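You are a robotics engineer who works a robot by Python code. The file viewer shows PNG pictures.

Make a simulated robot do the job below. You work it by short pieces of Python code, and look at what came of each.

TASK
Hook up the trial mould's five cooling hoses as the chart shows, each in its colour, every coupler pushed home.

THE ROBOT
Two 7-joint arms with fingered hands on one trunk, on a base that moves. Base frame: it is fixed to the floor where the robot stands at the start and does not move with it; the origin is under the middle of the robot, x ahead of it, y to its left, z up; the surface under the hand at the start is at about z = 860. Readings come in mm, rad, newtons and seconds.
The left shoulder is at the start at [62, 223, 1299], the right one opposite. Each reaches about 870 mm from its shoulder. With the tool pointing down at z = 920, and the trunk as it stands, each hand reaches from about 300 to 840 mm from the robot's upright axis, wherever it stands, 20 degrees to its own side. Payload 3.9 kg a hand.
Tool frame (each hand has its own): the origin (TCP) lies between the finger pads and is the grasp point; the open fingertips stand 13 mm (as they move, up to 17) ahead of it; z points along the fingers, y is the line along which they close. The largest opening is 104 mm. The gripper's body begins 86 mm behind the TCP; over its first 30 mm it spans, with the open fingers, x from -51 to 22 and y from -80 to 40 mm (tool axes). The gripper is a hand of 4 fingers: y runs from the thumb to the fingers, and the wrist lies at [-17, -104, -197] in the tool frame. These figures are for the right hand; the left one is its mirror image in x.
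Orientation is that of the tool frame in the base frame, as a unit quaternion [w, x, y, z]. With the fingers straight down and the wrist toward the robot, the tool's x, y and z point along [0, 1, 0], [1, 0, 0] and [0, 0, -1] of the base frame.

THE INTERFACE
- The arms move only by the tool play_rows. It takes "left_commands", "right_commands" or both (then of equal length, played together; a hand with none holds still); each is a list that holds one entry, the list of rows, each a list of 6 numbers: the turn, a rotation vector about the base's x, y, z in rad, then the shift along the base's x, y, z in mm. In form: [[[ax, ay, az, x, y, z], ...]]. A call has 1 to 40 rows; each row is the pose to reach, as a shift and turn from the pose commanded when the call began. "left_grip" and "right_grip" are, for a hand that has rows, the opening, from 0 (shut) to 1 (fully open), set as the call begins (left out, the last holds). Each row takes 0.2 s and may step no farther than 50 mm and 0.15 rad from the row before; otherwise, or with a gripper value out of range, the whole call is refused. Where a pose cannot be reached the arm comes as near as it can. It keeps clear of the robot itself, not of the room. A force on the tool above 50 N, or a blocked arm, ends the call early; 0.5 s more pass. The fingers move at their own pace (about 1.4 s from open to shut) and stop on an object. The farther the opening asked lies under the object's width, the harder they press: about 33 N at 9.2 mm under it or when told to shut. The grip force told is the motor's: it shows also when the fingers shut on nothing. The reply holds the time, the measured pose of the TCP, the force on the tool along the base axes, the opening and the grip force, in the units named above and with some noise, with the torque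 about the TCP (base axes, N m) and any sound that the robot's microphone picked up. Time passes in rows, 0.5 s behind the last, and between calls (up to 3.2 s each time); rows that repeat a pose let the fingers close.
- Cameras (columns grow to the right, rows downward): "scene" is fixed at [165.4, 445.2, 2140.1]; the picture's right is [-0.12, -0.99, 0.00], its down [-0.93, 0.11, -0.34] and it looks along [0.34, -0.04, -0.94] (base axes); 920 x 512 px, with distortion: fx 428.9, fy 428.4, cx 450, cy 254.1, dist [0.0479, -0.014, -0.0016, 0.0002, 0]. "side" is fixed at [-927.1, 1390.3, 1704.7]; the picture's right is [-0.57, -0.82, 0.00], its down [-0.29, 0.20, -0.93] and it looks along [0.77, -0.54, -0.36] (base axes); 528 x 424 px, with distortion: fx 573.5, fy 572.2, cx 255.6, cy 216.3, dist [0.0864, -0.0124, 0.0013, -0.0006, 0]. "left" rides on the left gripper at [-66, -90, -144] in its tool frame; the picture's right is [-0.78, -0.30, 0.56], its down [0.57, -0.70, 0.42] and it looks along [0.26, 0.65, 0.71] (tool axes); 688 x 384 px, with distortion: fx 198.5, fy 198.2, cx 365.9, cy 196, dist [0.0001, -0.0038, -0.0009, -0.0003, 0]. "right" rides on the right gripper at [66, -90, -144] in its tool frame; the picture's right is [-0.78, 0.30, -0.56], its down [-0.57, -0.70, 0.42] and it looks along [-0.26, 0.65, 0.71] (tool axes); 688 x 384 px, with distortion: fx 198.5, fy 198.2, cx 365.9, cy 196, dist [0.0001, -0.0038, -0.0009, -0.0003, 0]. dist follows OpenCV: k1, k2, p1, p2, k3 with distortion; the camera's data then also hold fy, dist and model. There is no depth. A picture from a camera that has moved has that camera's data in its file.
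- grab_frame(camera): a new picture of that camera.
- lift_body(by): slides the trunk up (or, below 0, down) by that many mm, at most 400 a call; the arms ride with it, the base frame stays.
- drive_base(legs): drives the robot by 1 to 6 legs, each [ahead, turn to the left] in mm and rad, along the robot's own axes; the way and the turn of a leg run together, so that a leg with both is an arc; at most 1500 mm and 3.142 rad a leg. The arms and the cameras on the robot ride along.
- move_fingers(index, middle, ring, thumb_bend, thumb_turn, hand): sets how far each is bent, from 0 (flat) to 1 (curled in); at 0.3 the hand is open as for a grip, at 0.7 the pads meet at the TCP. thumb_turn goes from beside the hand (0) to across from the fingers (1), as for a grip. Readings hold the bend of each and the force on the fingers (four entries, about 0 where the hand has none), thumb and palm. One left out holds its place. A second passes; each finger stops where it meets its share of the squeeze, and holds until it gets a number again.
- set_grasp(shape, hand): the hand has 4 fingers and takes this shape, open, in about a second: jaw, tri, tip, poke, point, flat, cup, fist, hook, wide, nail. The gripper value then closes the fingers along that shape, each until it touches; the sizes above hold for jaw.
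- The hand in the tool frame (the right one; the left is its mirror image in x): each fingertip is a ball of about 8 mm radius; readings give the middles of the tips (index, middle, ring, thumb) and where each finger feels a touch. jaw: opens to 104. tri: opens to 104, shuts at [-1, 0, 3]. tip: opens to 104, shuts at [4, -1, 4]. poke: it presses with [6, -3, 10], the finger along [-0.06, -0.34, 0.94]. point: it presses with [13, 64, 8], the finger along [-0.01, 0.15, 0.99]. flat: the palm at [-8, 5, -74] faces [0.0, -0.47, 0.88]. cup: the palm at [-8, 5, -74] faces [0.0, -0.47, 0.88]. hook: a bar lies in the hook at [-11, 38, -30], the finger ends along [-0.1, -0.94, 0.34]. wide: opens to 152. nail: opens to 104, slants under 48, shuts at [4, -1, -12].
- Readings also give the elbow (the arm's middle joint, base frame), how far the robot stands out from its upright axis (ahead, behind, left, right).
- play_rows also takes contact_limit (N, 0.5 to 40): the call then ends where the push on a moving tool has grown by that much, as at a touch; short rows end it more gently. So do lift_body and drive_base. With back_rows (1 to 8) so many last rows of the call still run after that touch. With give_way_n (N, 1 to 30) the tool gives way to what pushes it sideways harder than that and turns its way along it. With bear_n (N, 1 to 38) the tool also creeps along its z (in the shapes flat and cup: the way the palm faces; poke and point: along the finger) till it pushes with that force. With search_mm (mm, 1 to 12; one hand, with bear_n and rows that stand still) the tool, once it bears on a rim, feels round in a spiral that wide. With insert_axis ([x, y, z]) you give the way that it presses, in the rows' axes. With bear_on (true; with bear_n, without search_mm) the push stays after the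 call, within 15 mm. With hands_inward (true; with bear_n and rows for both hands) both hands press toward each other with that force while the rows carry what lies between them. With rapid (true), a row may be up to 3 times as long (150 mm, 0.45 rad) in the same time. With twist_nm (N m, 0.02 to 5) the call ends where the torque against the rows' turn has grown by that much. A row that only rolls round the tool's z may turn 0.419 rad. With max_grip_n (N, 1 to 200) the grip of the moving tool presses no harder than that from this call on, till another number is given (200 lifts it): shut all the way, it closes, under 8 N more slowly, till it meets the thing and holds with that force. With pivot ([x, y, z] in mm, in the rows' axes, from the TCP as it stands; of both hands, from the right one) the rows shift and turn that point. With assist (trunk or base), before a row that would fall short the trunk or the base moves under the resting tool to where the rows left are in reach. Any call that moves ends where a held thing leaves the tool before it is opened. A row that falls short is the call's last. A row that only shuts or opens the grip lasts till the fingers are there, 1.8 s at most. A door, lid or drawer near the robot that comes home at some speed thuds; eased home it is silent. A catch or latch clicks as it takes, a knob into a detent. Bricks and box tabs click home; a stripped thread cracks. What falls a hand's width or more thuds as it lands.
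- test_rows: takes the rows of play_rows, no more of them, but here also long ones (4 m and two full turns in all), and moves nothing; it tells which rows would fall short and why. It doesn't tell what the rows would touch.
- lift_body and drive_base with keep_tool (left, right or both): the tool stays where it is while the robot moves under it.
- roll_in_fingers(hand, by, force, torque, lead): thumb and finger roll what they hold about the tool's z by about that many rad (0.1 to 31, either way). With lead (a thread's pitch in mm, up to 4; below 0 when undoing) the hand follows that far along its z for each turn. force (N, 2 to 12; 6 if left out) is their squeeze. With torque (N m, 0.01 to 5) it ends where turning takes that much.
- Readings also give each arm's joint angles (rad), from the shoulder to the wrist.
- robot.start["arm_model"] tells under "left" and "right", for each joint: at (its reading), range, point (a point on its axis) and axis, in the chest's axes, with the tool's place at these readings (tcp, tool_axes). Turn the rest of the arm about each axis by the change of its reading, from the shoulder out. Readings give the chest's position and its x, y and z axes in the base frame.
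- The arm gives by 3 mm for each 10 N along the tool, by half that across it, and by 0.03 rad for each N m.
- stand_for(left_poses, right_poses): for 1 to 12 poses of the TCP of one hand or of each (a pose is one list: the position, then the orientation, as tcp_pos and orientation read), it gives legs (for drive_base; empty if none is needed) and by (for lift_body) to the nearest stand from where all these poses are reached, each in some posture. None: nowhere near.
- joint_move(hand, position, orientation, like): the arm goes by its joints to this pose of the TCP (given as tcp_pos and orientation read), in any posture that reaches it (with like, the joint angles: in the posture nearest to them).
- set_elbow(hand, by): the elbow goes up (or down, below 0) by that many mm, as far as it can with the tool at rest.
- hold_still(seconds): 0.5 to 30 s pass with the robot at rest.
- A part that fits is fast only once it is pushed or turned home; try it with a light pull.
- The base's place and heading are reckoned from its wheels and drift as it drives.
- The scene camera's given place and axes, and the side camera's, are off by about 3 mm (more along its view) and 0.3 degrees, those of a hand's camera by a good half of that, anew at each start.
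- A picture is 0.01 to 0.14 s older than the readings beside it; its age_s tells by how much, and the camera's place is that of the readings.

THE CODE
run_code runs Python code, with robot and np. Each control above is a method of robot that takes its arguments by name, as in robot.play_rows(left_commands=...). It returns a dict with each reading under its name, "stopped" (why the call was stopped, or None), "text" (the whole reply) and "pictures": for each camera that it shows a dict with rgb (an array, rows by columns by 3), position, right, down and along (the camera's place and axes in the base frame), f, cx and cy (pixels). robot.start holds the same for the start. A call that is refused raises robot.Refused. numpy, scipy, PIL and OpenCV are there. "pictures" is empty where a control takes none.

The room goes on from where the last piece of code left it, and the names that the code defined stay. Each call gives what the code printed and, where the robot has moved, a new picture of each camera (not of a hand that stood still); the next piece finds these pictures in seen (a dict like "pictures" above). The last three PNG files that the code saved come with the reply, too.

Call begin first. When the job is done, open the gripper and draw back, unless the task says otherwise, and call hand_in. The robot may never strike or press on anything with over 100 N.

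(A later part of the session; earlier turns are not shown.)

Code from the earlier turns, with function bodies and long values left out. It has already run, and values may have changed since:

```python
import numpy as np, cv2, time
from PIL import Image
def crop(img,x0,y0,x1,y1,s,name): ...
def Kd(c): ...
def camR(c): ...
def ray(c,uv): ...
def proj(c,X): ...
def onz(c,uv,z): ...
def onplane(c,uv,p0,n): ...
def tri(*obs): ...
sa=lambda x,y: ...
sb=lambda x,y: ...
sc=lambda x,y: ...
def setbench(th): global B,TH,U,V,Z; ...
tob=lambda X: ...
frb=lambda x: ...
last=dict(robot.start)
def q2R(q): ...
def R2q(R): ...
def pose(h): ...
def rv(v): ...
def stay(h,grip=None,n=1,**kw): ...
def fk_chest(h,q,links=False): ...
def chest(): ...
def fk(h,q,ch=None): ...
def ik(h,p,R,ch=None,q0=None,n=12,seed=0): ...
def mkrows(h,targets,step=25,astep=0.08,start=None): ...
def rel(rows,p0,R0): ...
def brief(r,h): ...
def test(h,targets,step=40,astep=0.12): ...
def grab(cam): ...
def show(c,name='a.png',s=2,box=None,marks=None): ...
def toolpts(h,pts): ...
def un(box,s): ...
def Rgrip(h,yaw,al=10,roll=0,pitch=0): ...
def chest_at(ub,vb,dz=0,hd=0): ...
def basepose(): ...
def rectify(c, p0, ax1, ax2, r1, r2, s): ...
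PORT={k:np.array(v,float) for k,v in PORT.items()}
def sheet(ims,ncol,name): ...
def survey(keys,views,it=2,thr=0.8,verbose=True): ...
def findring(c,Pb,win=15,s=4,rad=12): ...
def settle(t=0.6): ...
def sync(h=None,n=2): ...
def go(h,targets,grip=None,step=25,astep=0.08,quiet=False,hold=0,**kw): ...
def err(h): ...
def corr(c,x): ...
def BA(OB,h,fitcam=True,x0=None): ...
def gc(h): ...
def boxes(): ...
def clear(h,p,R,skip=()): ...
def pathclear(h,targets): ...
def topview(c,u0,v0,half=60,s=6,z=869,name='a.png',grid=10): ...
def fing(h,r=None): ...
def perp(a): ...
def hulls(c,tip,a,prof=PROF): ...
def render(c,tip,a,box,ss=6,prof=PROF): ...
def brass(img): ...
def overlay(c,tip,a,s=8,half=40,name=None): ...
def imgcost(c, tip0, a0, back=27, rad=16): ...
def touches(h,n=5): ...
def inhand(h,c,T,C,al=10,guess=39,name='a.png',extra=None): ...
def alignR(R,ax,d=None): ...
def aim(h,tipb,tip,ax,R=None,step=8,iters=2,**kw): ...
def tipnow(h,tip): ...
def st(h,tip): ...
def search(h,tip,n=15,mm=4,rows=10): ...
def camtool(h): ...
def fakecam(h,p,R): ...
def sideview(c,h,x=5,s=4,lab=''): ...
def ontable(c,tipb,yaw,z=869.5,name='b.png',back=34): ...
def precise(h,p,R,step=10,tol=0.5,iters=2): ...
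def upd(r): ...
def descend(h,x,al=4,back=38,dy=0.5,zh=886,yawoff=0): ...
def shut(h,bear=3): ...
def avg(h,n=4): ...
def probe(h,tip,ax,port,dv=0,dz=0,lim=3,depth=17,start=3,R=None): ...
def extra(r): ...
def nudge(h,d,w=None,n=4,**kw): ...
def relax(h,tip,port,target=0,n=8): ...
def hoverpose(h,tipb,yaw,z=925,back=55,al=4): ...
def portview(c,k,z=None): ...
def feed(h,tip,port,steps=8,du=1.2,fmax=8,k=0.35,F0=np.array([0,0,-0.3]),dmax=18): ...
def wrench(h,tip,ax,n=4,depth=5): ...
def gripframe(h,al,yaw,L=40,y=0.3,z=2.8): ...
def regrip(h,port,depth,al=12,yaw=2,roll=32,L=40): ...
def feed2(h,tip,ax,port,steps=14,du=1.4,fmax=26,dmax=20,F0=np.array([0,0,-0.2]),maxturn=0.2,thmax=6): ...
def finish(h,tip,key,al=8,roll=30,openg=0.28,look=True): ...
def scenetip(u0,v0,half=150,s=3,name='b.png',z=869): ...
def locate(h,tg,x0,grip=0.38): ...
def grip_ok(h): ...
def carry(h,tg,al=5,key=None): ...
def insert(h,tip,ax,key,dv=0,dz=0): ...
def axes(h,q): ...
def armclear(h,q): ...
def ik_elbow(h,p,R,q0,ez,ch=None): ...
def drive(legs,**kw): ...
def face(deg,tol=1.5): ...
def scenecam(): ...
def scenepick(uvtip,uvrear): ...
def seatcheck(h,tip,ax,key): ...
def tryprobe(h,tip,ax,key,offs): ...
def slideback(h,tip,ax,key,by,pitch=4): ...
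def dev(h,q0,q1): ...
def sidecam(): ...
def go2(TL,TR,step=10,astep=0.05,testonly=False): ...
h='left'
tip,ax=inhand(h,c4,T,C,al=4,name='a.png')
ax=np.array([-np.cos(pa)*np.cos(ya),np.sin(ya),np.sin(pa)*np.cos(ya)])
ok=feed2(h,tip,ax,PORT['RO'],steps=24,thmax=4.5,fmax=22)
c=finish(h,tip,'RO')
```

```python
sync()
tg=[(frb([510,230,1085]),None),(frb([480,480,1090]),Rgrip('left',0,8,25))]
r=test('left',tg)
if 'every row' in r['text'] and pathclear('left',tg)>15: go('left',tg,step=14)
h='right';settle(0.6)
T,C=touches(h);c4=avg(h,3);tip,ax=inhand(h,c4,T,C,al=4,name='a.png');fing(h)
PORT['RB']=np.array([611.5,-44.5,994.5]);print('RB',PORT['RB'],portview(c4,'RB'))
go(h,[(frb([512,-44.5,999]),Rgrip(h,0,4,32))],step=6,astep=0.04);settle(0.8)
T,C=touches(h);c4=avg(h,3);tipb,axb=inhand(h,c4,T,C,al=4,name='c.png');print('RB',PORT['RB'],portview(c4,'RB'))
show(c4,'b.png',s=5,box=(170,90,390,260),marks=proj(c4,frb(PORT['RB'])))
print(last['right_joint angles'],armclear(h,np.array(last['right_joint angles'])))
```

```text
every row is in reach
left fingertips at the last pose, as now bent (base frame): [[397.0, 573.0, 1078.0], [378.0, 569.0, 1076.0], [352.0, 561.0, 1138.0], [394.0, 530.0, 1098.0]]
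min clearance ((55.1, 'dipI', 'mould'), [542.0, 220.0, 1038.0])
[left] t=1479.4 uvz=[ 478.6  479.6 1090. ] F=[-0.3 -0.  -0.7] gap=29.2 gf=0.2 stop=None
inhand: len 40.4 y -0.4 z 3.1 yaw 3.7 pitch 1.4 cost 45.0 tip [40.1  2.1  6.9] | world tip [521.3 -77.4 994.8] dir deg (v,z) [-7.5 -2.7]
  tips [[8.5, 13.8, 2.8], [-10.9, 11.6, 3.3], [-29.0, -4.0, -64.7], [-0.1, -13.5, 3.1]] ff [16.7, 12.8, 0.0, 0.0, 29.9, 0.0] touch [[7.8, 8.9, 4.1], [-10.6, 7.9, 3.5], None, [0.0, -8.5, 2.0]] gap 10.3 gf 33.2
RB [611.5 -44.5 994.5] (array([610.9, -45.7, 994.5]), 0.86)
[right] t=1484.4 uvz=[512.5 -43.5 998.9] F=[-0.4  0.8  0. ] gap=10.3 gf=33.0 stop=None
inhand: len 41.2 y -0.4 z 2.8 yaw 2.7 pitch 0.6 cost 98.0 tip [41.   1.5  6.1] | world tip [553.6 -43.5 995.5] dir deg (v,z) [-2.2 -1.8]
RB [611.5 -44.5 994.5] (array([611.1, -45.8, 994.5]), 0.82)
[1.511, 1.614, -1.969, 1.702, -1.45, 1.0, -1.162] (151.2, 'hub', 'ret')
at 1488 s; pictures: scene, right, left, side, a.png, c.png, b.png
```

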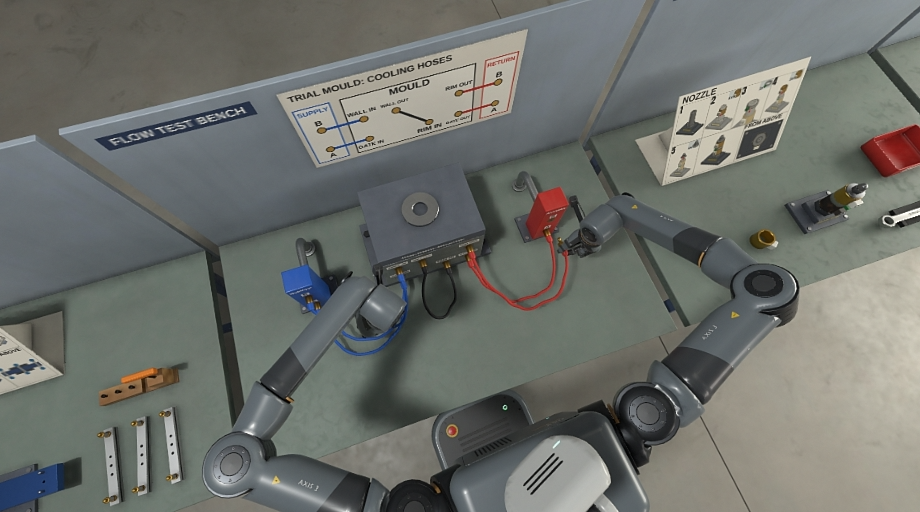

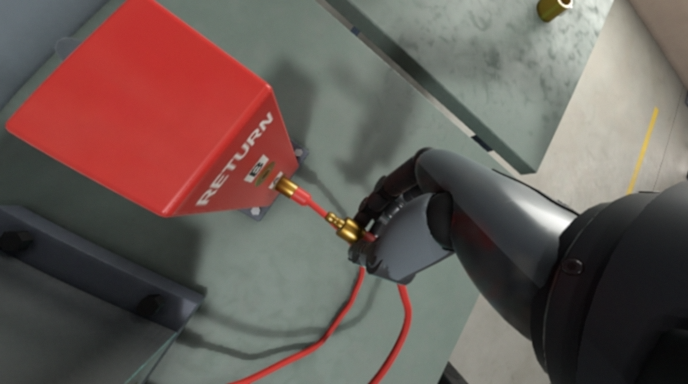

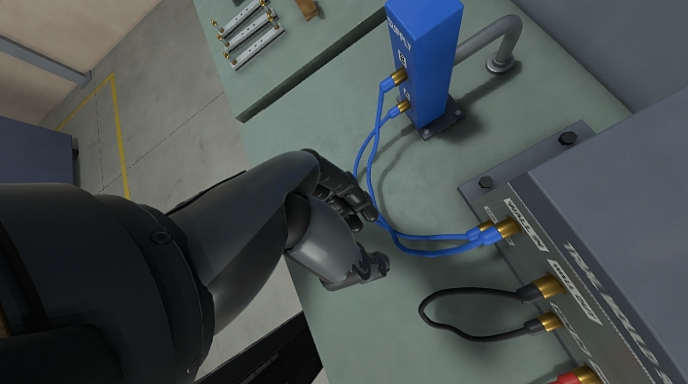

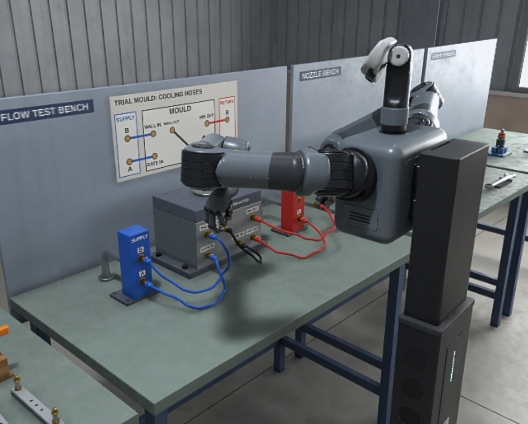

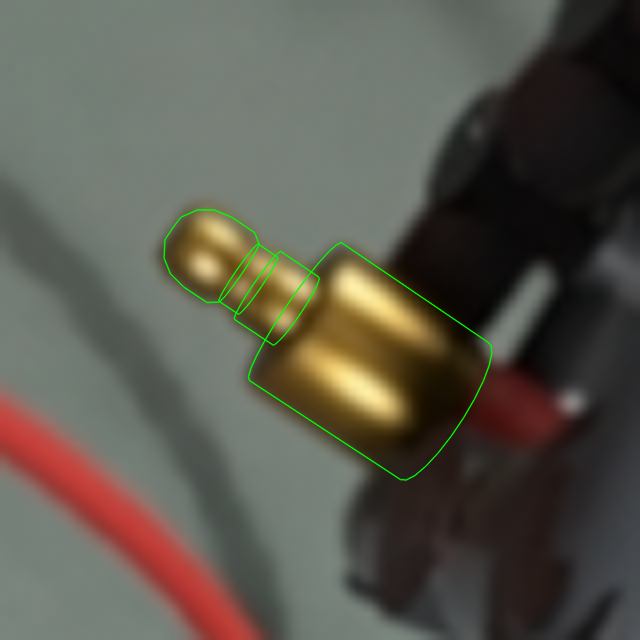

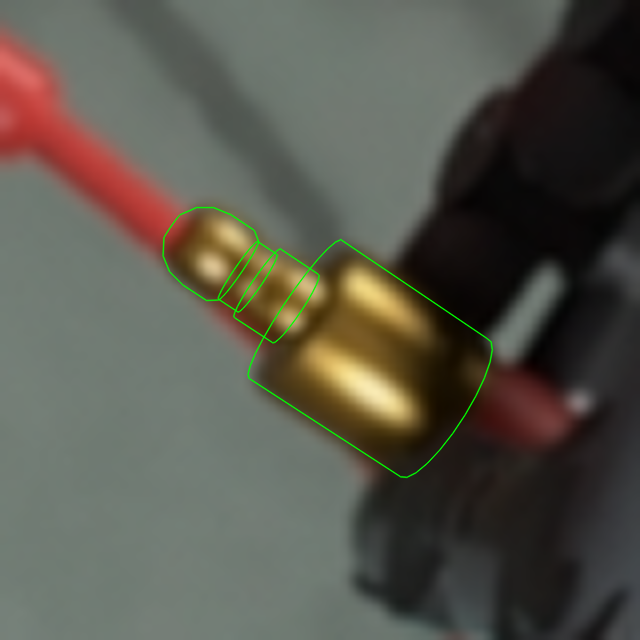

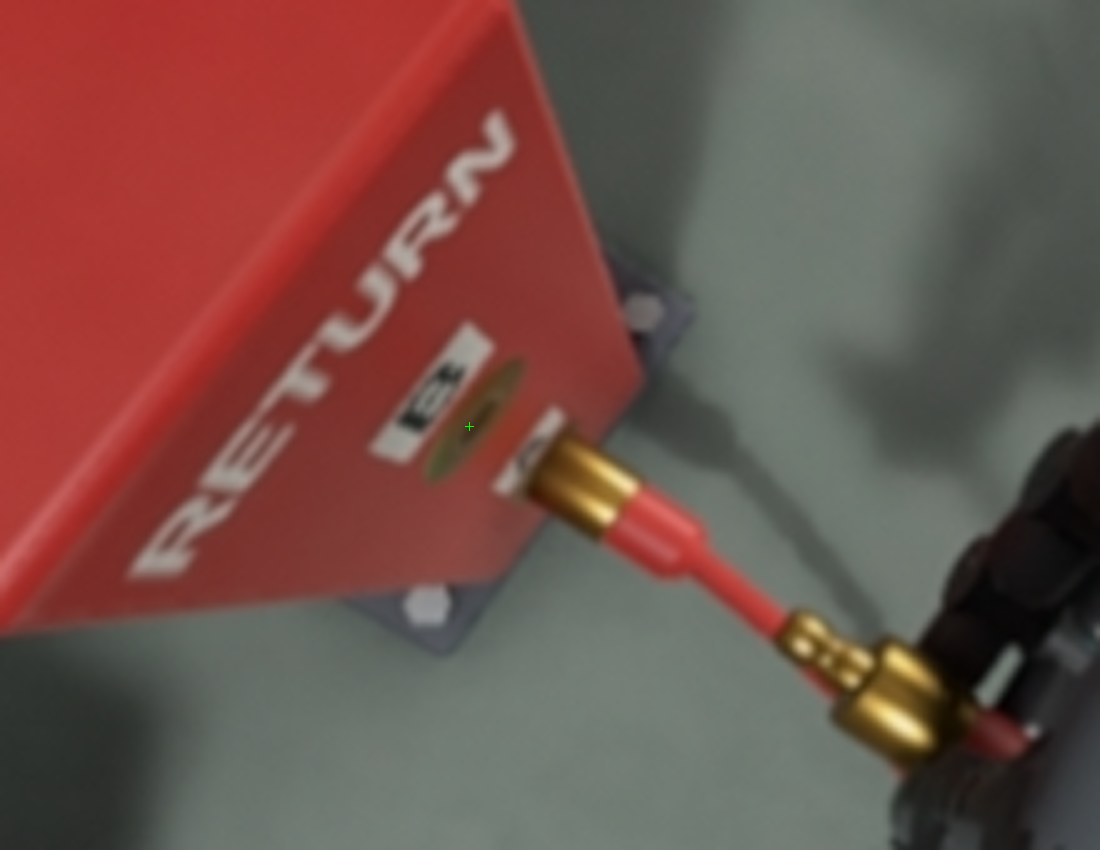

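```python
PORT['RB']=np.array([611.0,-45.8,994.5]);PORT['RA']=np.array([611.0,-45.8,919.5])
aim(h,PORT['RB']+[-14,0,-1.6],tip,ax,iters=0,contact_limit=6)
ok=tryprobe(h,tip,ax,'RB',[(0,-1.6),(0,0.2),(0,-3.2)]);print(ok);fing(h)
```

```text
tip at [597.3 -47.2 993.4] dir [-0.  -0.1] F [ 0.1 -0.1 -1. ]
probe from [-4.4  1.4 -1.7] -> depth/off [ 4.5  0.9 -1.6] F [-1.8 -1.7  0.6] gf 33.1 stopped []
True
  tips [[7.6, 14.1, 2.8], [-10.8, 11.6, 3.8], [-29.0, -4.0, -64.7], [-0.9, -13.7, 1.8]] ff [17.8, 12.7, 0.0, 0.1, 29.7, 0.0] touch [[8.9, 9.1, 3.9], [-10.4, 7.4, 4.0], None, [-0.2, -9.3, 2.9]] gap 10.3 gf 33.1
at 1498 s; pictures: scene, right, side
```

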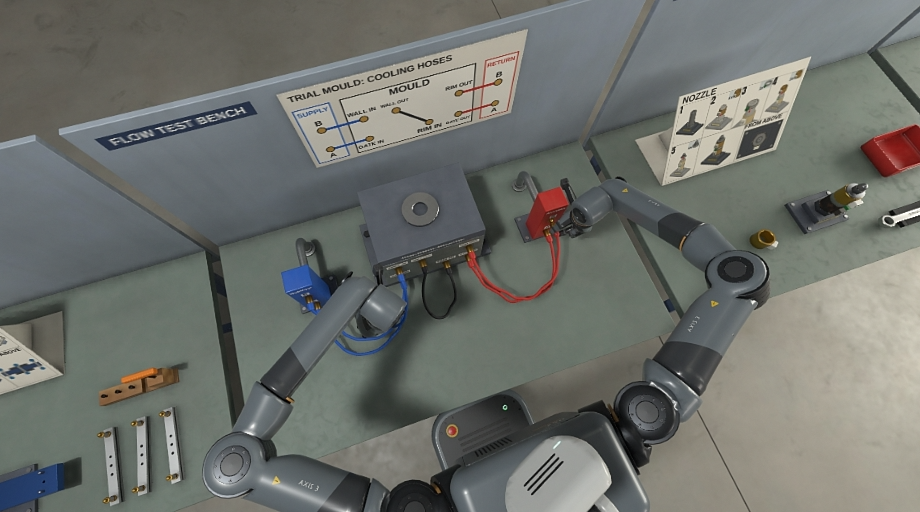

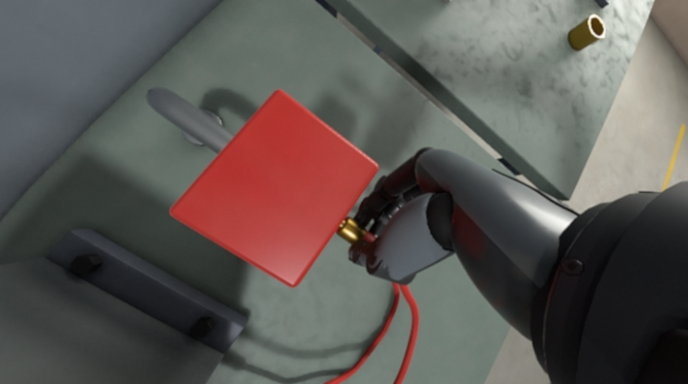

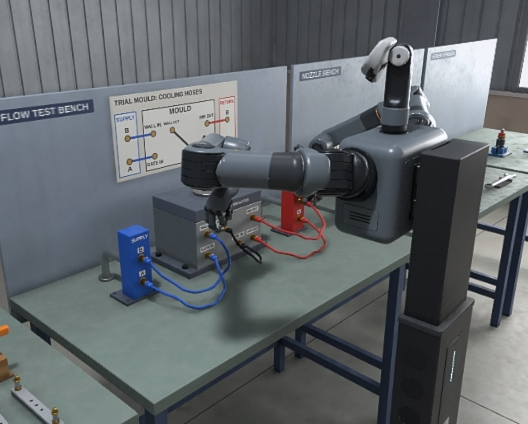

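```python
ok=feed2(h,tip,ax,PORT['RB'],steps=24,thmax=4.5,fmax=24);print(ok);fing(h)
```

```text
0 off [ 4.6  1.  -1.4] F [-2.7 -1.8  0.3] Myz [ 37. -36.] turn [0.1 0. ] gf 32.8 tz [4.1, 4.8, None, 3.1] thx -0.9 []
1 off [ 5.7  0.9 -2. ] F [-4.4 -1.1  0.4] Myz [35. -2.] turn [ 0.4 -0.7] gf 33.2 tz [4.1, 3.6, None, 2.8] thx -0.9 []
2 off [ 6.  -0.9 -2.3] F [-5.8 -1.   0.3] Myz [ 13. -20.] turn [ 0.7 -0.7] gf 33.0 tz [4.4, 4.2, None, 3.2] thx -0.9 []
3 off [ 6.3 -1.  -2.3] F [-7.5 -0.6  0.8] Myz [ 7. 21.] turn [ 0.7 -0.9] gf 33.0 tz [4.9, 4.7, None, 3.2] thx -0.9 []
4 off [ 7.2 -0.3 -1.7] F [-9.  -0.2  1.3] Myz [-32.   4.] turn [ 0.7 -0.7] gf 32.8 tz [4.0, 4.8, None, 2.8] thx -0.9 []
5 off [10.5  0.7 -0.7] F [-6.7  0.7  1.4] Myz [-13.  -2.] turn [ 0.5 -0.7] gf 32.8 tz [3.8, 4.0, None, 3.6] thx -0.5 []
6 off [10.6  0.8 -0.6] F [-8.3  0.2  0.9] Myz [ 17. -14.] turn [ 0.5 -0.7] gf 32.5 tz [3.8, 4.5, None, 3.0] thx -0.5 []
7 off [10.9  0.9 -0.6] F [-10.3  -0.    1.2] Myz [-42.   9.] turn [ 0.5 -0.7] gf 32.8 tz [3.7, 4.1, None, 2.5] thx -0.5 []
8 off [12.1 -0.4  0.3] F [-10.8   0.1   1.2] Myz [-37.  39.] turn [ 0.1 -0.7] gf 33.0 tz [4.4, 4.0, None, 2.6] thx -1.4 []
9 off [13.2 -0.5 -2.1] F [-11.3  -0.2   0.4] Myz [-28.  -6.] turn [-0.2  0.1] gf 33.5 tz [3.6, 4.2, None, 3.0] thx -1.4 []
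10 off [13.6 -0.4 -2.1] F [-13.3  -0.5   0.3] Myz [-33.   4.] turn [-0.3  0.1] gf 32.8 tz [4.7, 3.6, None, 2.9] thx -1.4 []
11 off [12.9 -0.6 -1.1] F [-15.1  -0.4   0.4] Myz [-10.  43.] turn [-0.6  0.1] gf 33.2 tz [3.9, 4.3, None, 2.7] thx -1.4 []
12 off [15.8 -0.7  0.1] F [-12.6  -0.3  -0.3] Myz [20. -9.] turn [-0.6  1.1] gf 33.3 tz [4.1, 4.3, None, 3.0] thx 0.7 ['heard: snap']
True
  tips [[7.9, 14.1, 4.0], [-11.1, 11.9, 3.4], [-29.0, -4.0, -64.7], [0.7, -14.8, 1.8]] ff [17.0, 12.5, 0.1, 0.1, 30.9, 0.1] touch [[7.5, 9.3, 4.1], [-11.1, 6.6, 4.3], None, [0.8, -9.4, 3.0]] gap 10.2 gf 33.3
at 1519 s; pictures: scene, right, side
```

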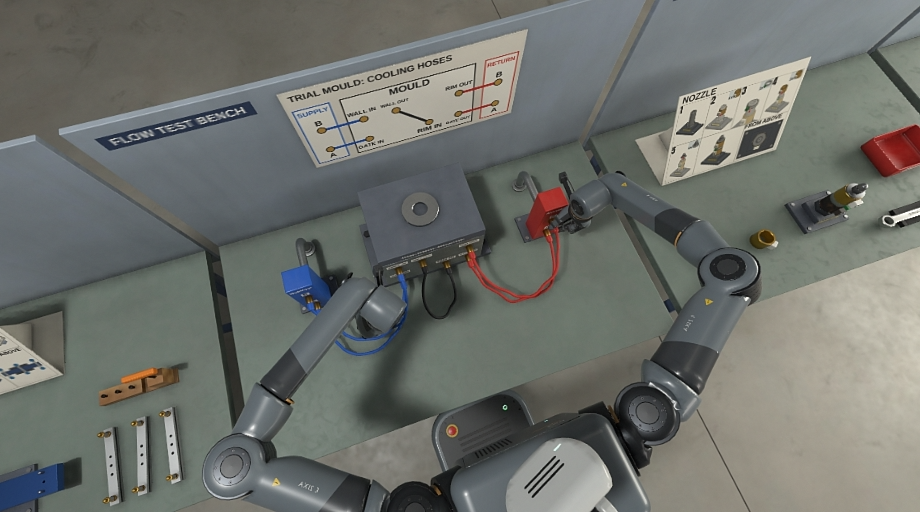

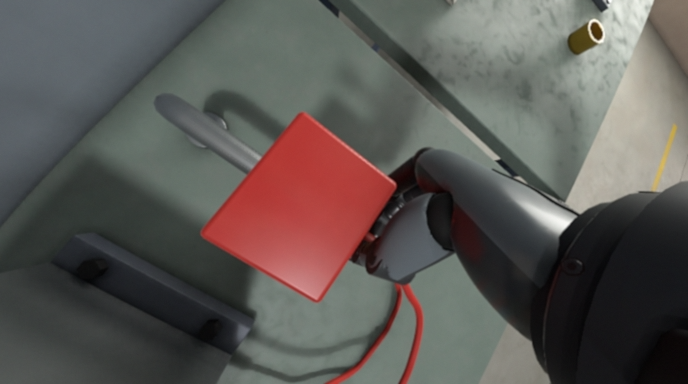

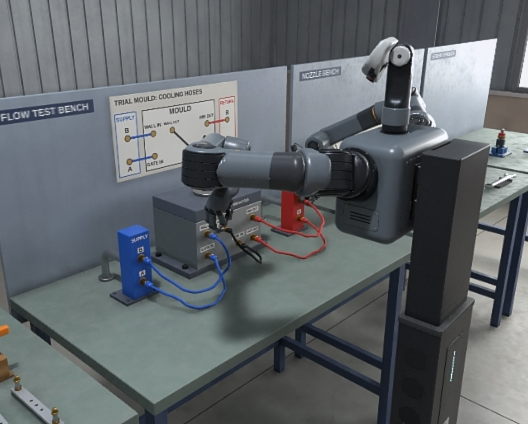

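```python
c=finish(h,tip,'RB');print(last['right_joint angles'],tob(last['right_elbow']))
show(c,'b.png',s=6,box=(220,140,380,300))
```

```text
seated [16.8 -0.6  1.1] [-12.9   0.6  -0.4]
  target 4 off [16.2 -0.4  0.5] F [ 2.8  0.6 -1.9]
  target 0 off [16.7 -0.5 -0.1] F [ 0.3 -0.4  0.4]
[1.52, 1.607, -1.887, 1.655, -1.484, 1.052, -1.122] [ 215.8 -174.5 1402.5]
at 1531 s; pictures: scene, right, side, a.png, b.png
```

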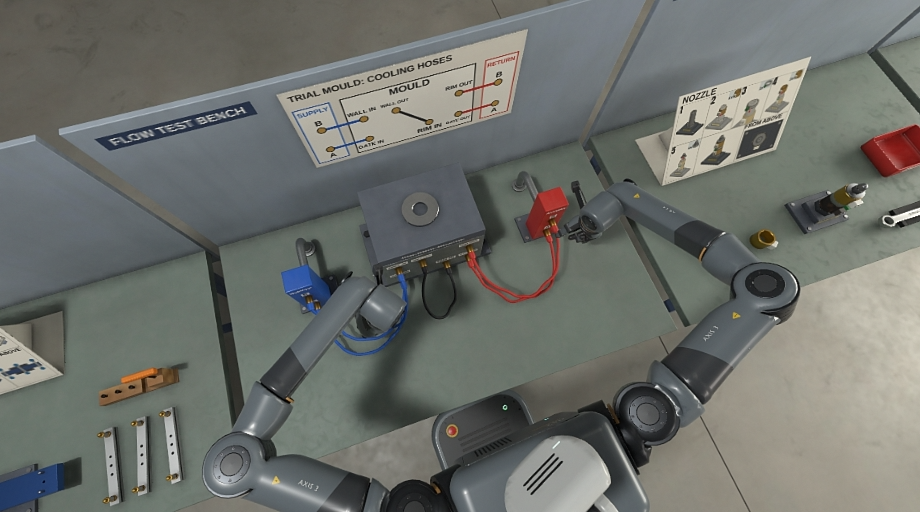

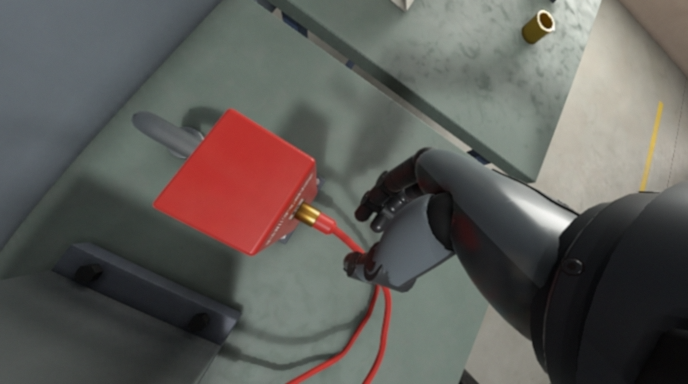

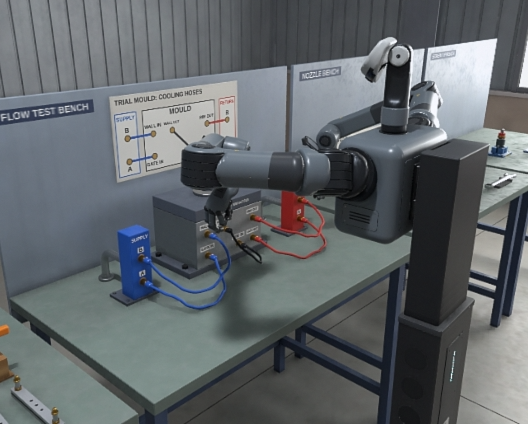

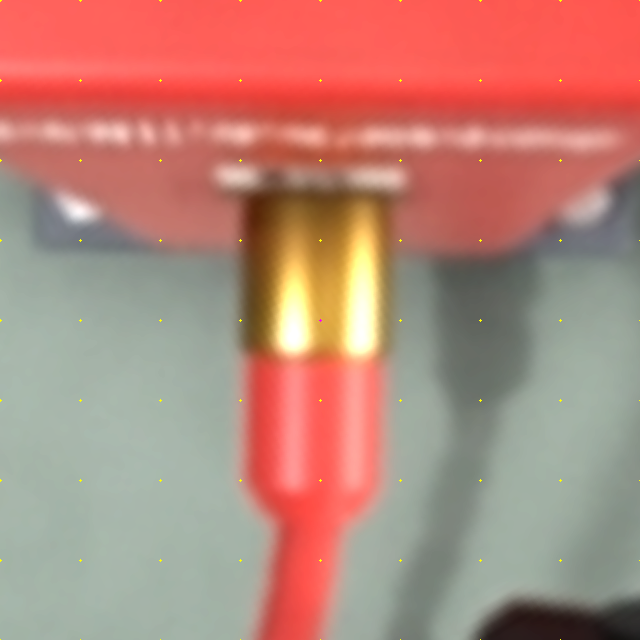

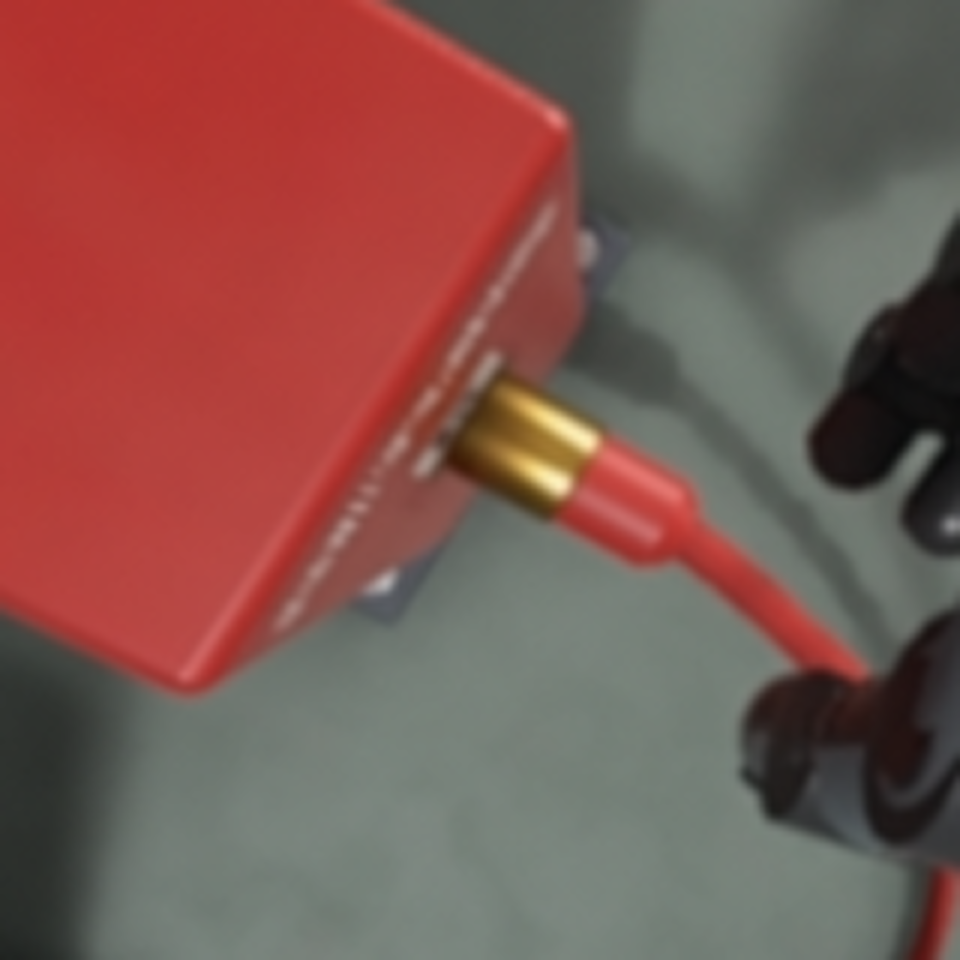

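```python
sync()
tl=[(frb([525,550,1075]),Rgrip('left',0,6,30))];tr=[(frb([520,-40,1085]),None),(frb([525,85,1075]),Rgrip('right',0,6,30))]
ok=all('every row' in test(k,t)['text'] and pathclear(k,t)>20 for k,t in (('left',tl),('right',tr)))
tiles={}
def tile(c,k):
    im=topview(c,PORT[k][0]-15,PORT[k][1],half=30,s=5,z=PORT[k][2],name=None,grid=100);im=cv2.convertScaleAbs(im,alpha=1.3).copy()
    cv2.putText(im,k,(6,292),cv2.FONT_HERSHEY_SIMPLEX,0.8,(255,255,0),2);tiles[k]=im
if ok:
    go('left',tl,step=12,quiet=True);go('right',tr,step=12,quiet=True);settle(0.8)
    cl=avg('left',3);cr=avg('right',3)
    for k in ('SB','SA','WI','GI'): tile(cl,k)
    for k in ('RO','GO','RB','RA'): tile(cr,k)
    t2=[(frb([525,320,1085]),Rgrip('left',0,6,30))];t3=[(frb([470,-60,1100]),Rgrip('right',0,8,25))]
    if pathclear('right',t3)>20 and pathclear('left',t2)>20:
        go('right',t3,step=14,quiet=True);go('left',t2,step=14,quiet=True);settle(0.8);cl2=avg('left',3)
        for k in ('WO','RI'): tile(cl2,k)
        Image.fromarray(np.vstack([np.hstack([tiles[k] for k in row]) for row in (('SB','WI','WO','RO','RB'),('SA','GI','RI','GO','RA'))])).save('a.png')
    show(cl,'b.png',s=3,box=(330,0,620,384));show(cr,'c.png',s=3,box=(100,0,400,384))
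```

```text
every row is in reach
left fingertips at the last pose, as now bent (base frame): [[430.0, 650.0, 1062.0], [411.0, 646.0, 1060.0], [386.0, 644.0, 1123.0], [427.0, 609.0, 1085.0]]
min clearance ((80.2, 'pipI', 'sup'), [525.0, 550.0, 1075.0])
every row is in reach
right fingertips at the last pose, as now bent (base frame): [[515.0, 157.0, 1060.0], [495.0, 155.0, 1059.0], [471.0, 148.0, 1122.0], [499.0, 195.0, 1084.0]]
min clearance ((55.7, 'tipI', 'ret'), [542.0, -51.0, 1039.0])
min clearance ((79.5, 'pipI', 'ret'), [522.0, 76.0, 1077.0])
min clearance ((71.8, 'pipI', 'mould'), [525.0, 358.0, 1083.0])
at 1547 s; pictures: scene, right, left, side, a.png, b.png, c.png
```

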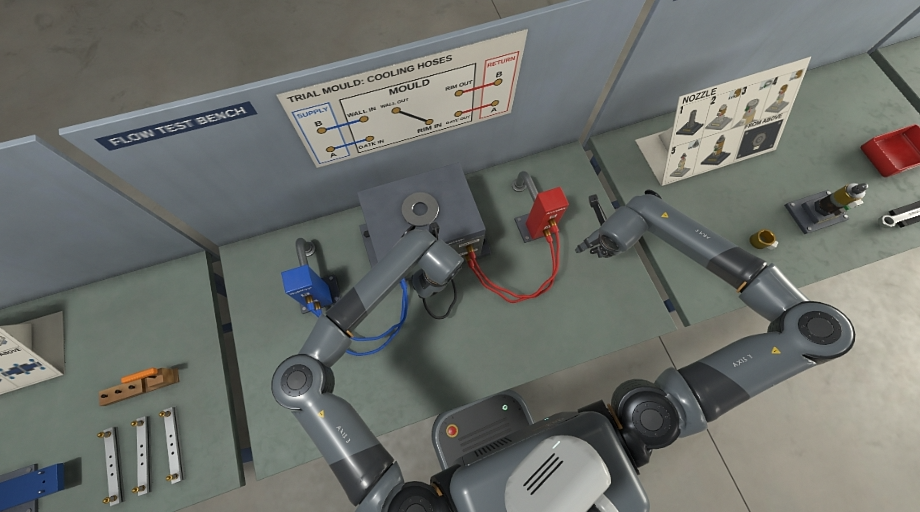

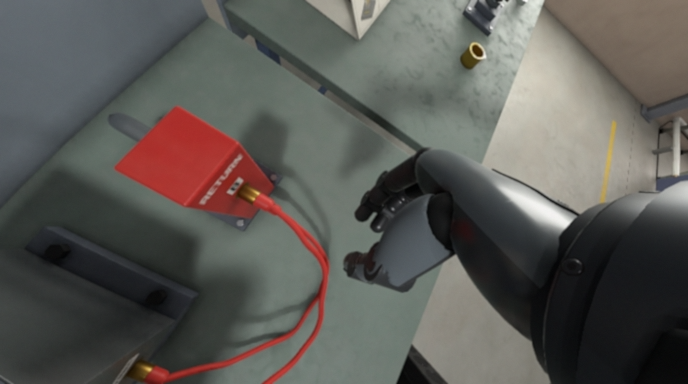

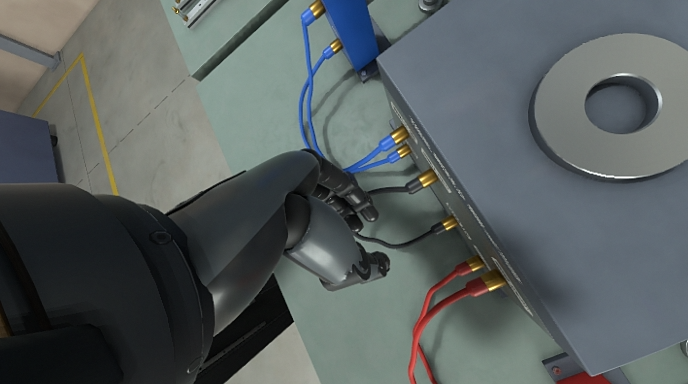

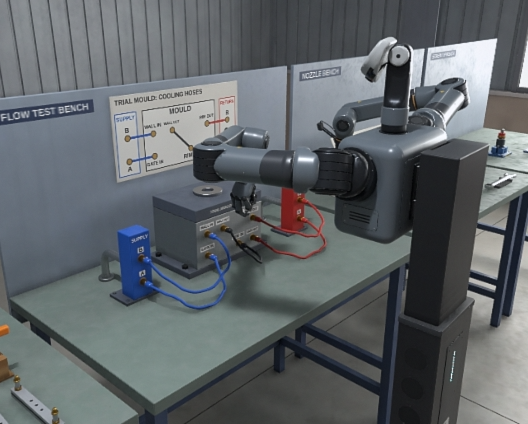

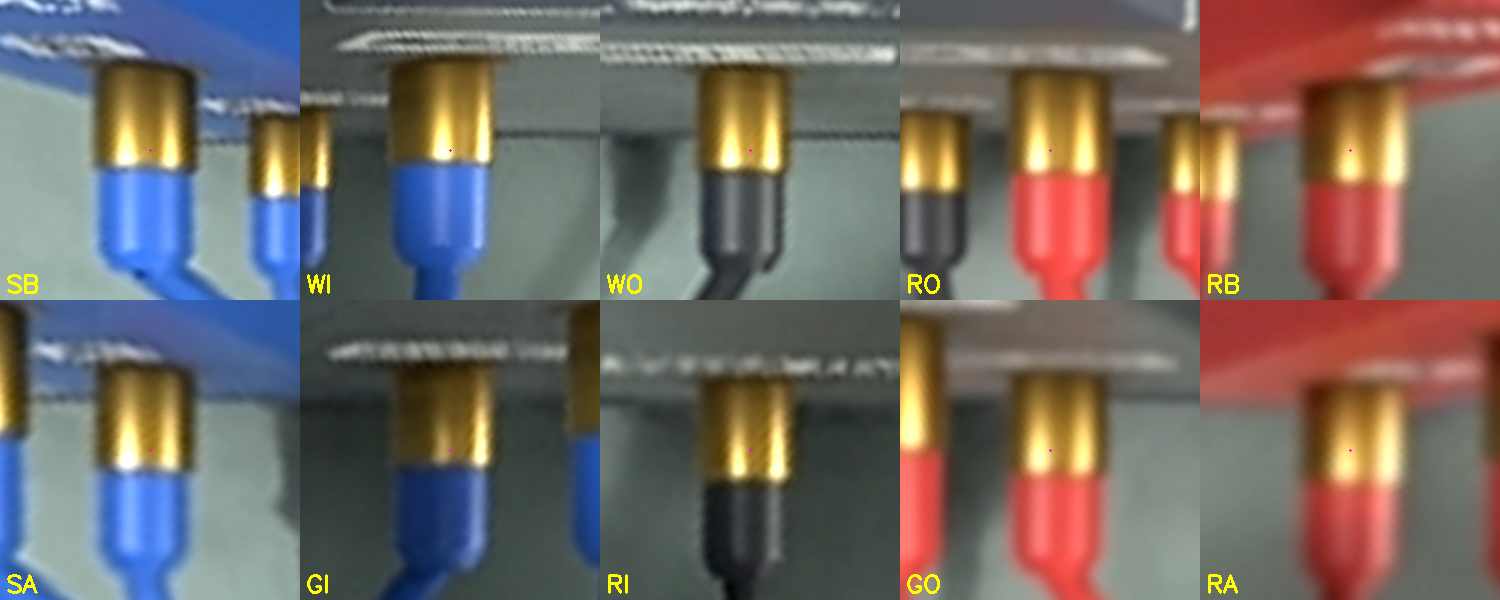

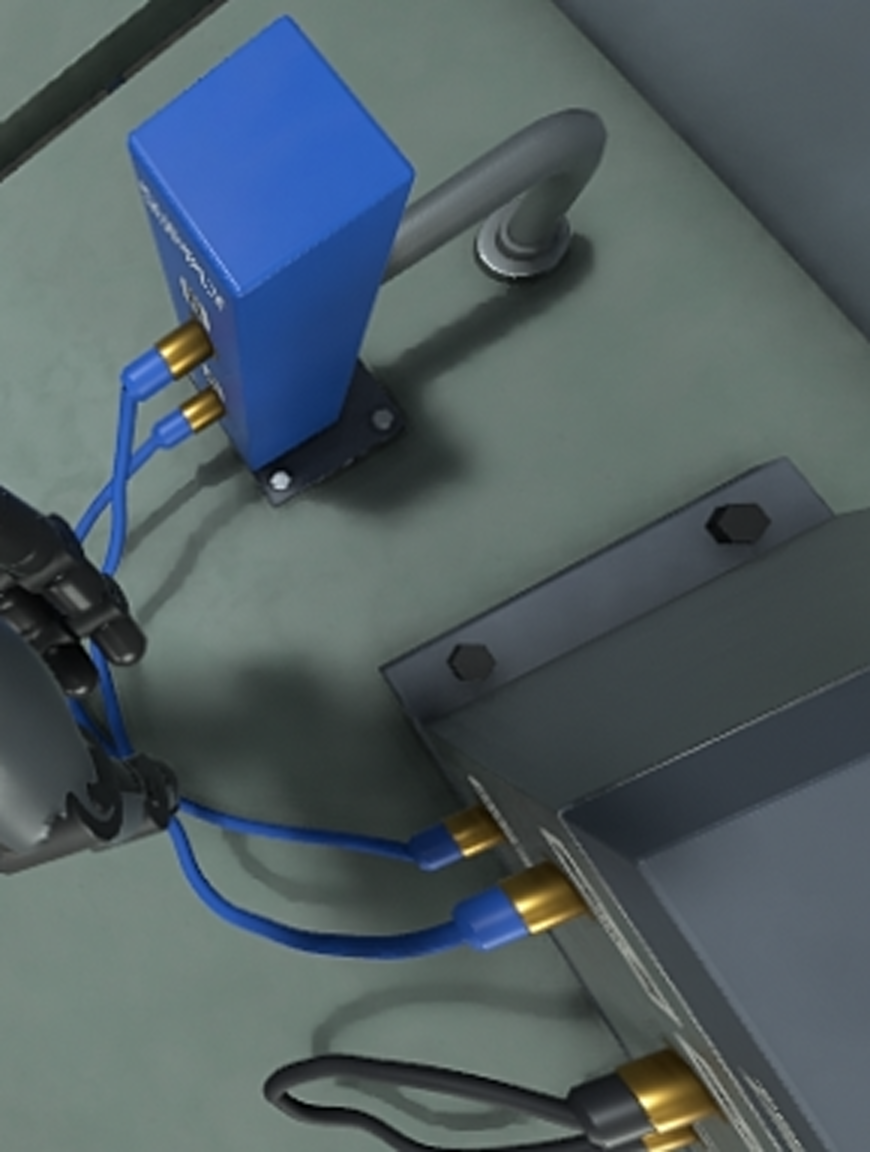

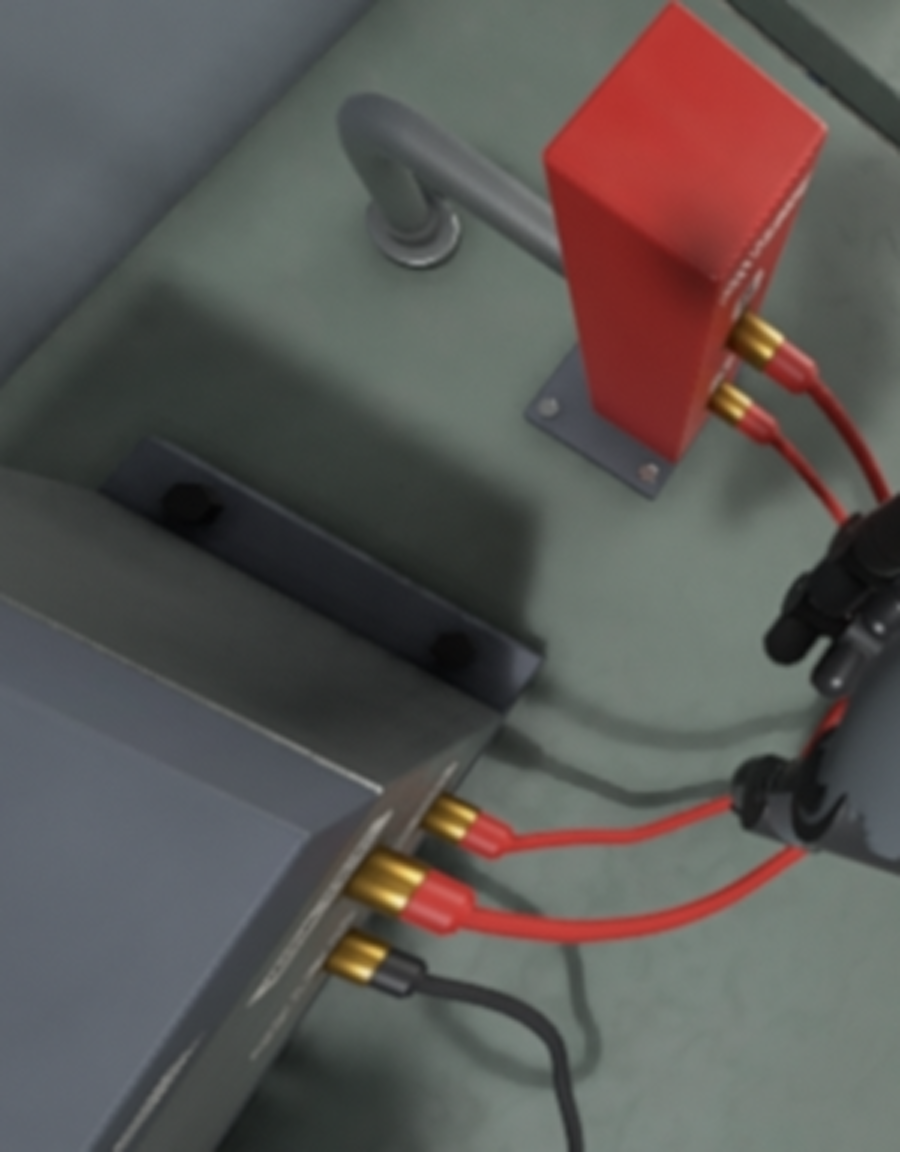

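```python
sync()
tl=[(frb([430,480,1110]),Rgrip('left',-10,10,20))];tr=[(frb([430,20,1110]),Rgrip('right',10,10,20))]
if all('every row' in test(k,t)['text'] and pathclear(k,t)>20 for k,t in (('left',tl),('right',tr))):
    go('left',tl,step=14);go('right',tr,step=14)
    stay('left',1.0,n=7);stay('right',1.0,n=7)
    drive([[-260,0]])
r=settle(3);brief(r,'left');brief(r,'right')
s0=robot.start['pictures']['scene']['rgb'];s1=grab('scene')['rgb']
Image.fromarray(np.vstack([s0,s1]).astype(np.uint8)).save('a.png')
cs=grab('side');show(cs,'b.png',s=4,box=(90,80,350,350))
```

```text
every row is in reach
left fingertips at the last pose, as now bent (base frame): [[352.0, 565.0, 1098.0], [333.0, 564.0, 1095.0], [304.0, 556.0, 1156.0], [342.0, 522.0, 1114.0]]
min clearance ((76.9, 'dipI', 'mould'), [520.0, 329.0, 1088.0])
every row is in reach
right fingertips at the last pose, as now bent (base frame): [[434.0, 77.0, 1102.0], [415.0, 72.0, 1099.0], [385.0, 70.0, 1159.0], [411.0, 115.0, 1117.0]]
min clearance ((131.3, 'dipI', 'ret'), [467.0, -52.0, 1099.0])
[left] t=1550.9 uvz=[ 429.7  479.7 1107.8] F=[-0.4 -0.2  1. ] gap=29.2 gf=0.1 stop=None
[right] t=1552.6 uvz=[ 428.8   20.  1112.6] F=[0.2 0.1 0.6] gap=28.8 gf=0.1 stop=None
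base (np.float64(-254.7), np.float64(286.9), 2.58) None []
[left] t=1562.4 uvz=[ 173.8  470.3 1108.7] F=[ 0.2  0.1 -0. ] gap=102.9 gf=0.1 stop=None
[right] t=1562.4 uvz=[ 172.8    9.8 1111.8] F=[ 0.  -0.  -0.2] gap=101.3 gf=0.1 stop=None
at 1562 s; pictures: scene, right, left, side, a.png, b.png
```

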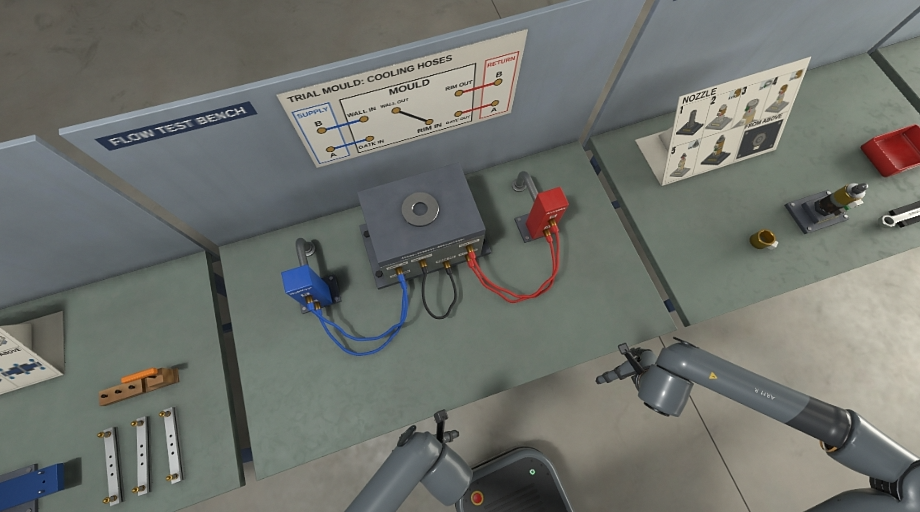

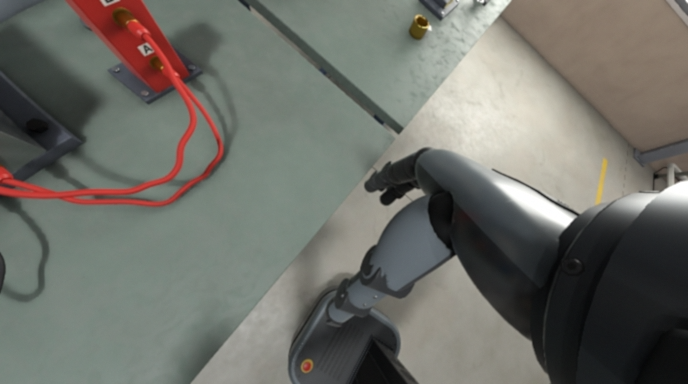

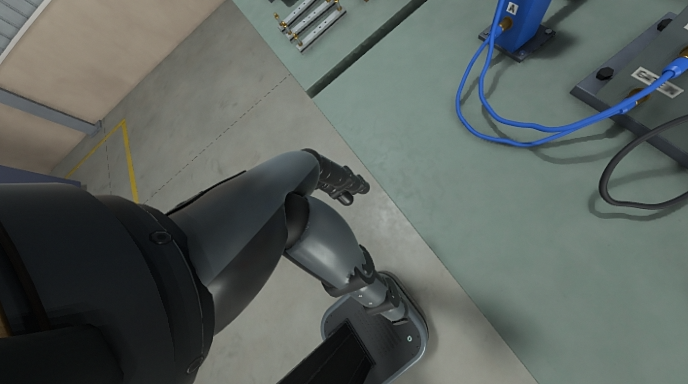

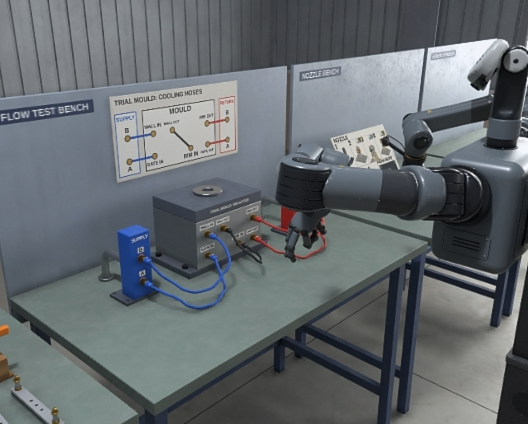

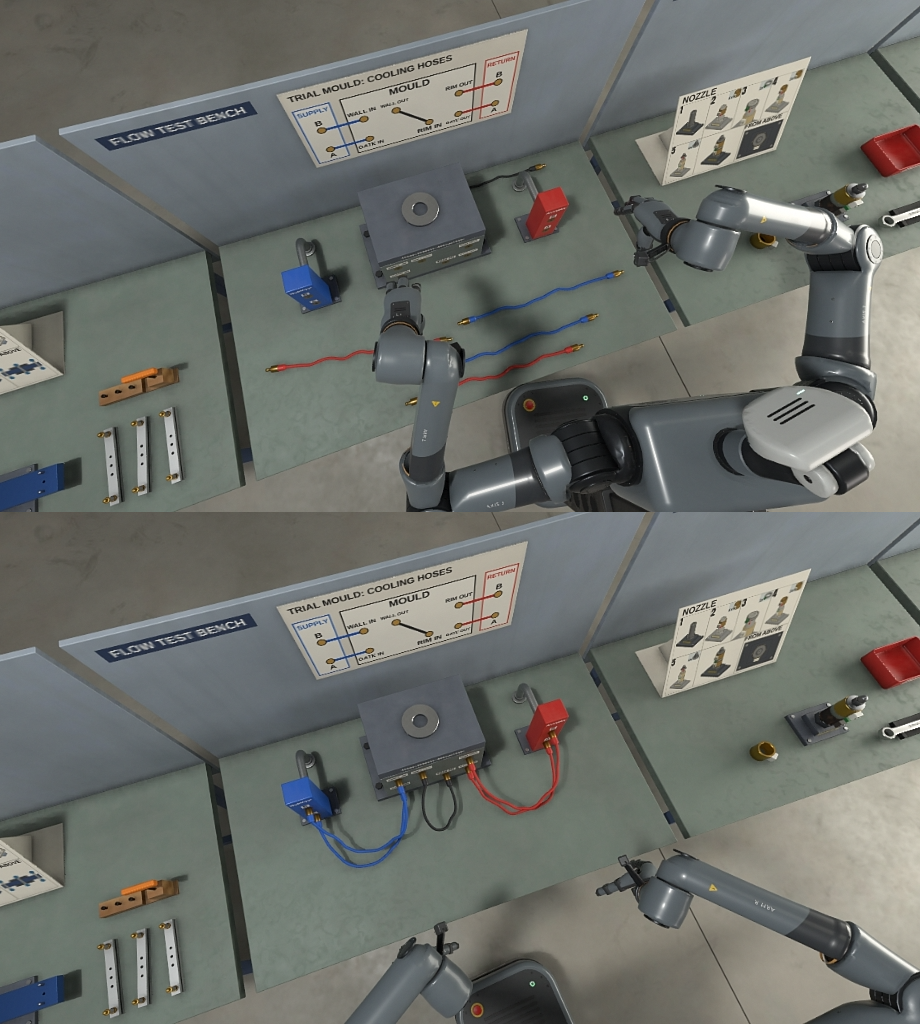

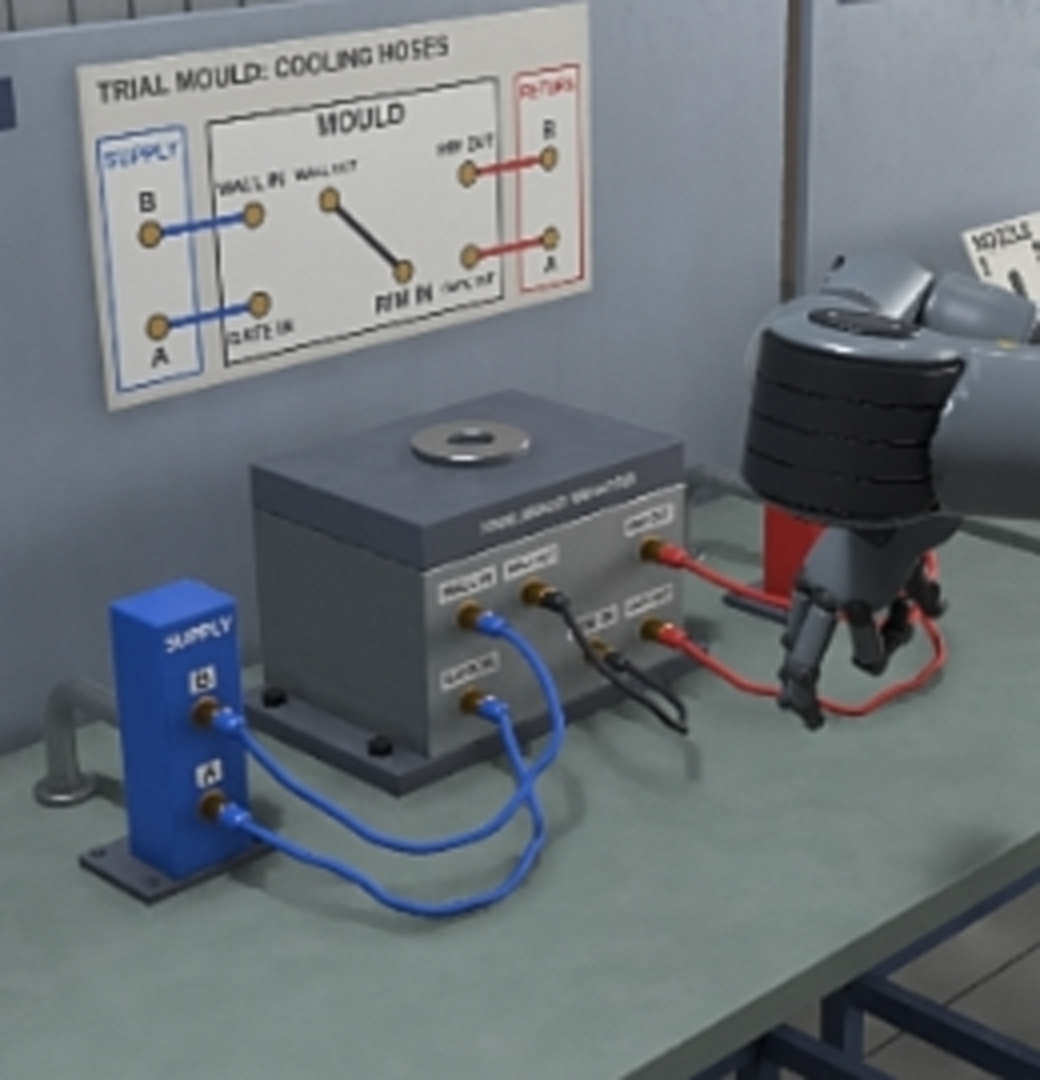

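Request:
hand_in()

```text
Handed in.
```

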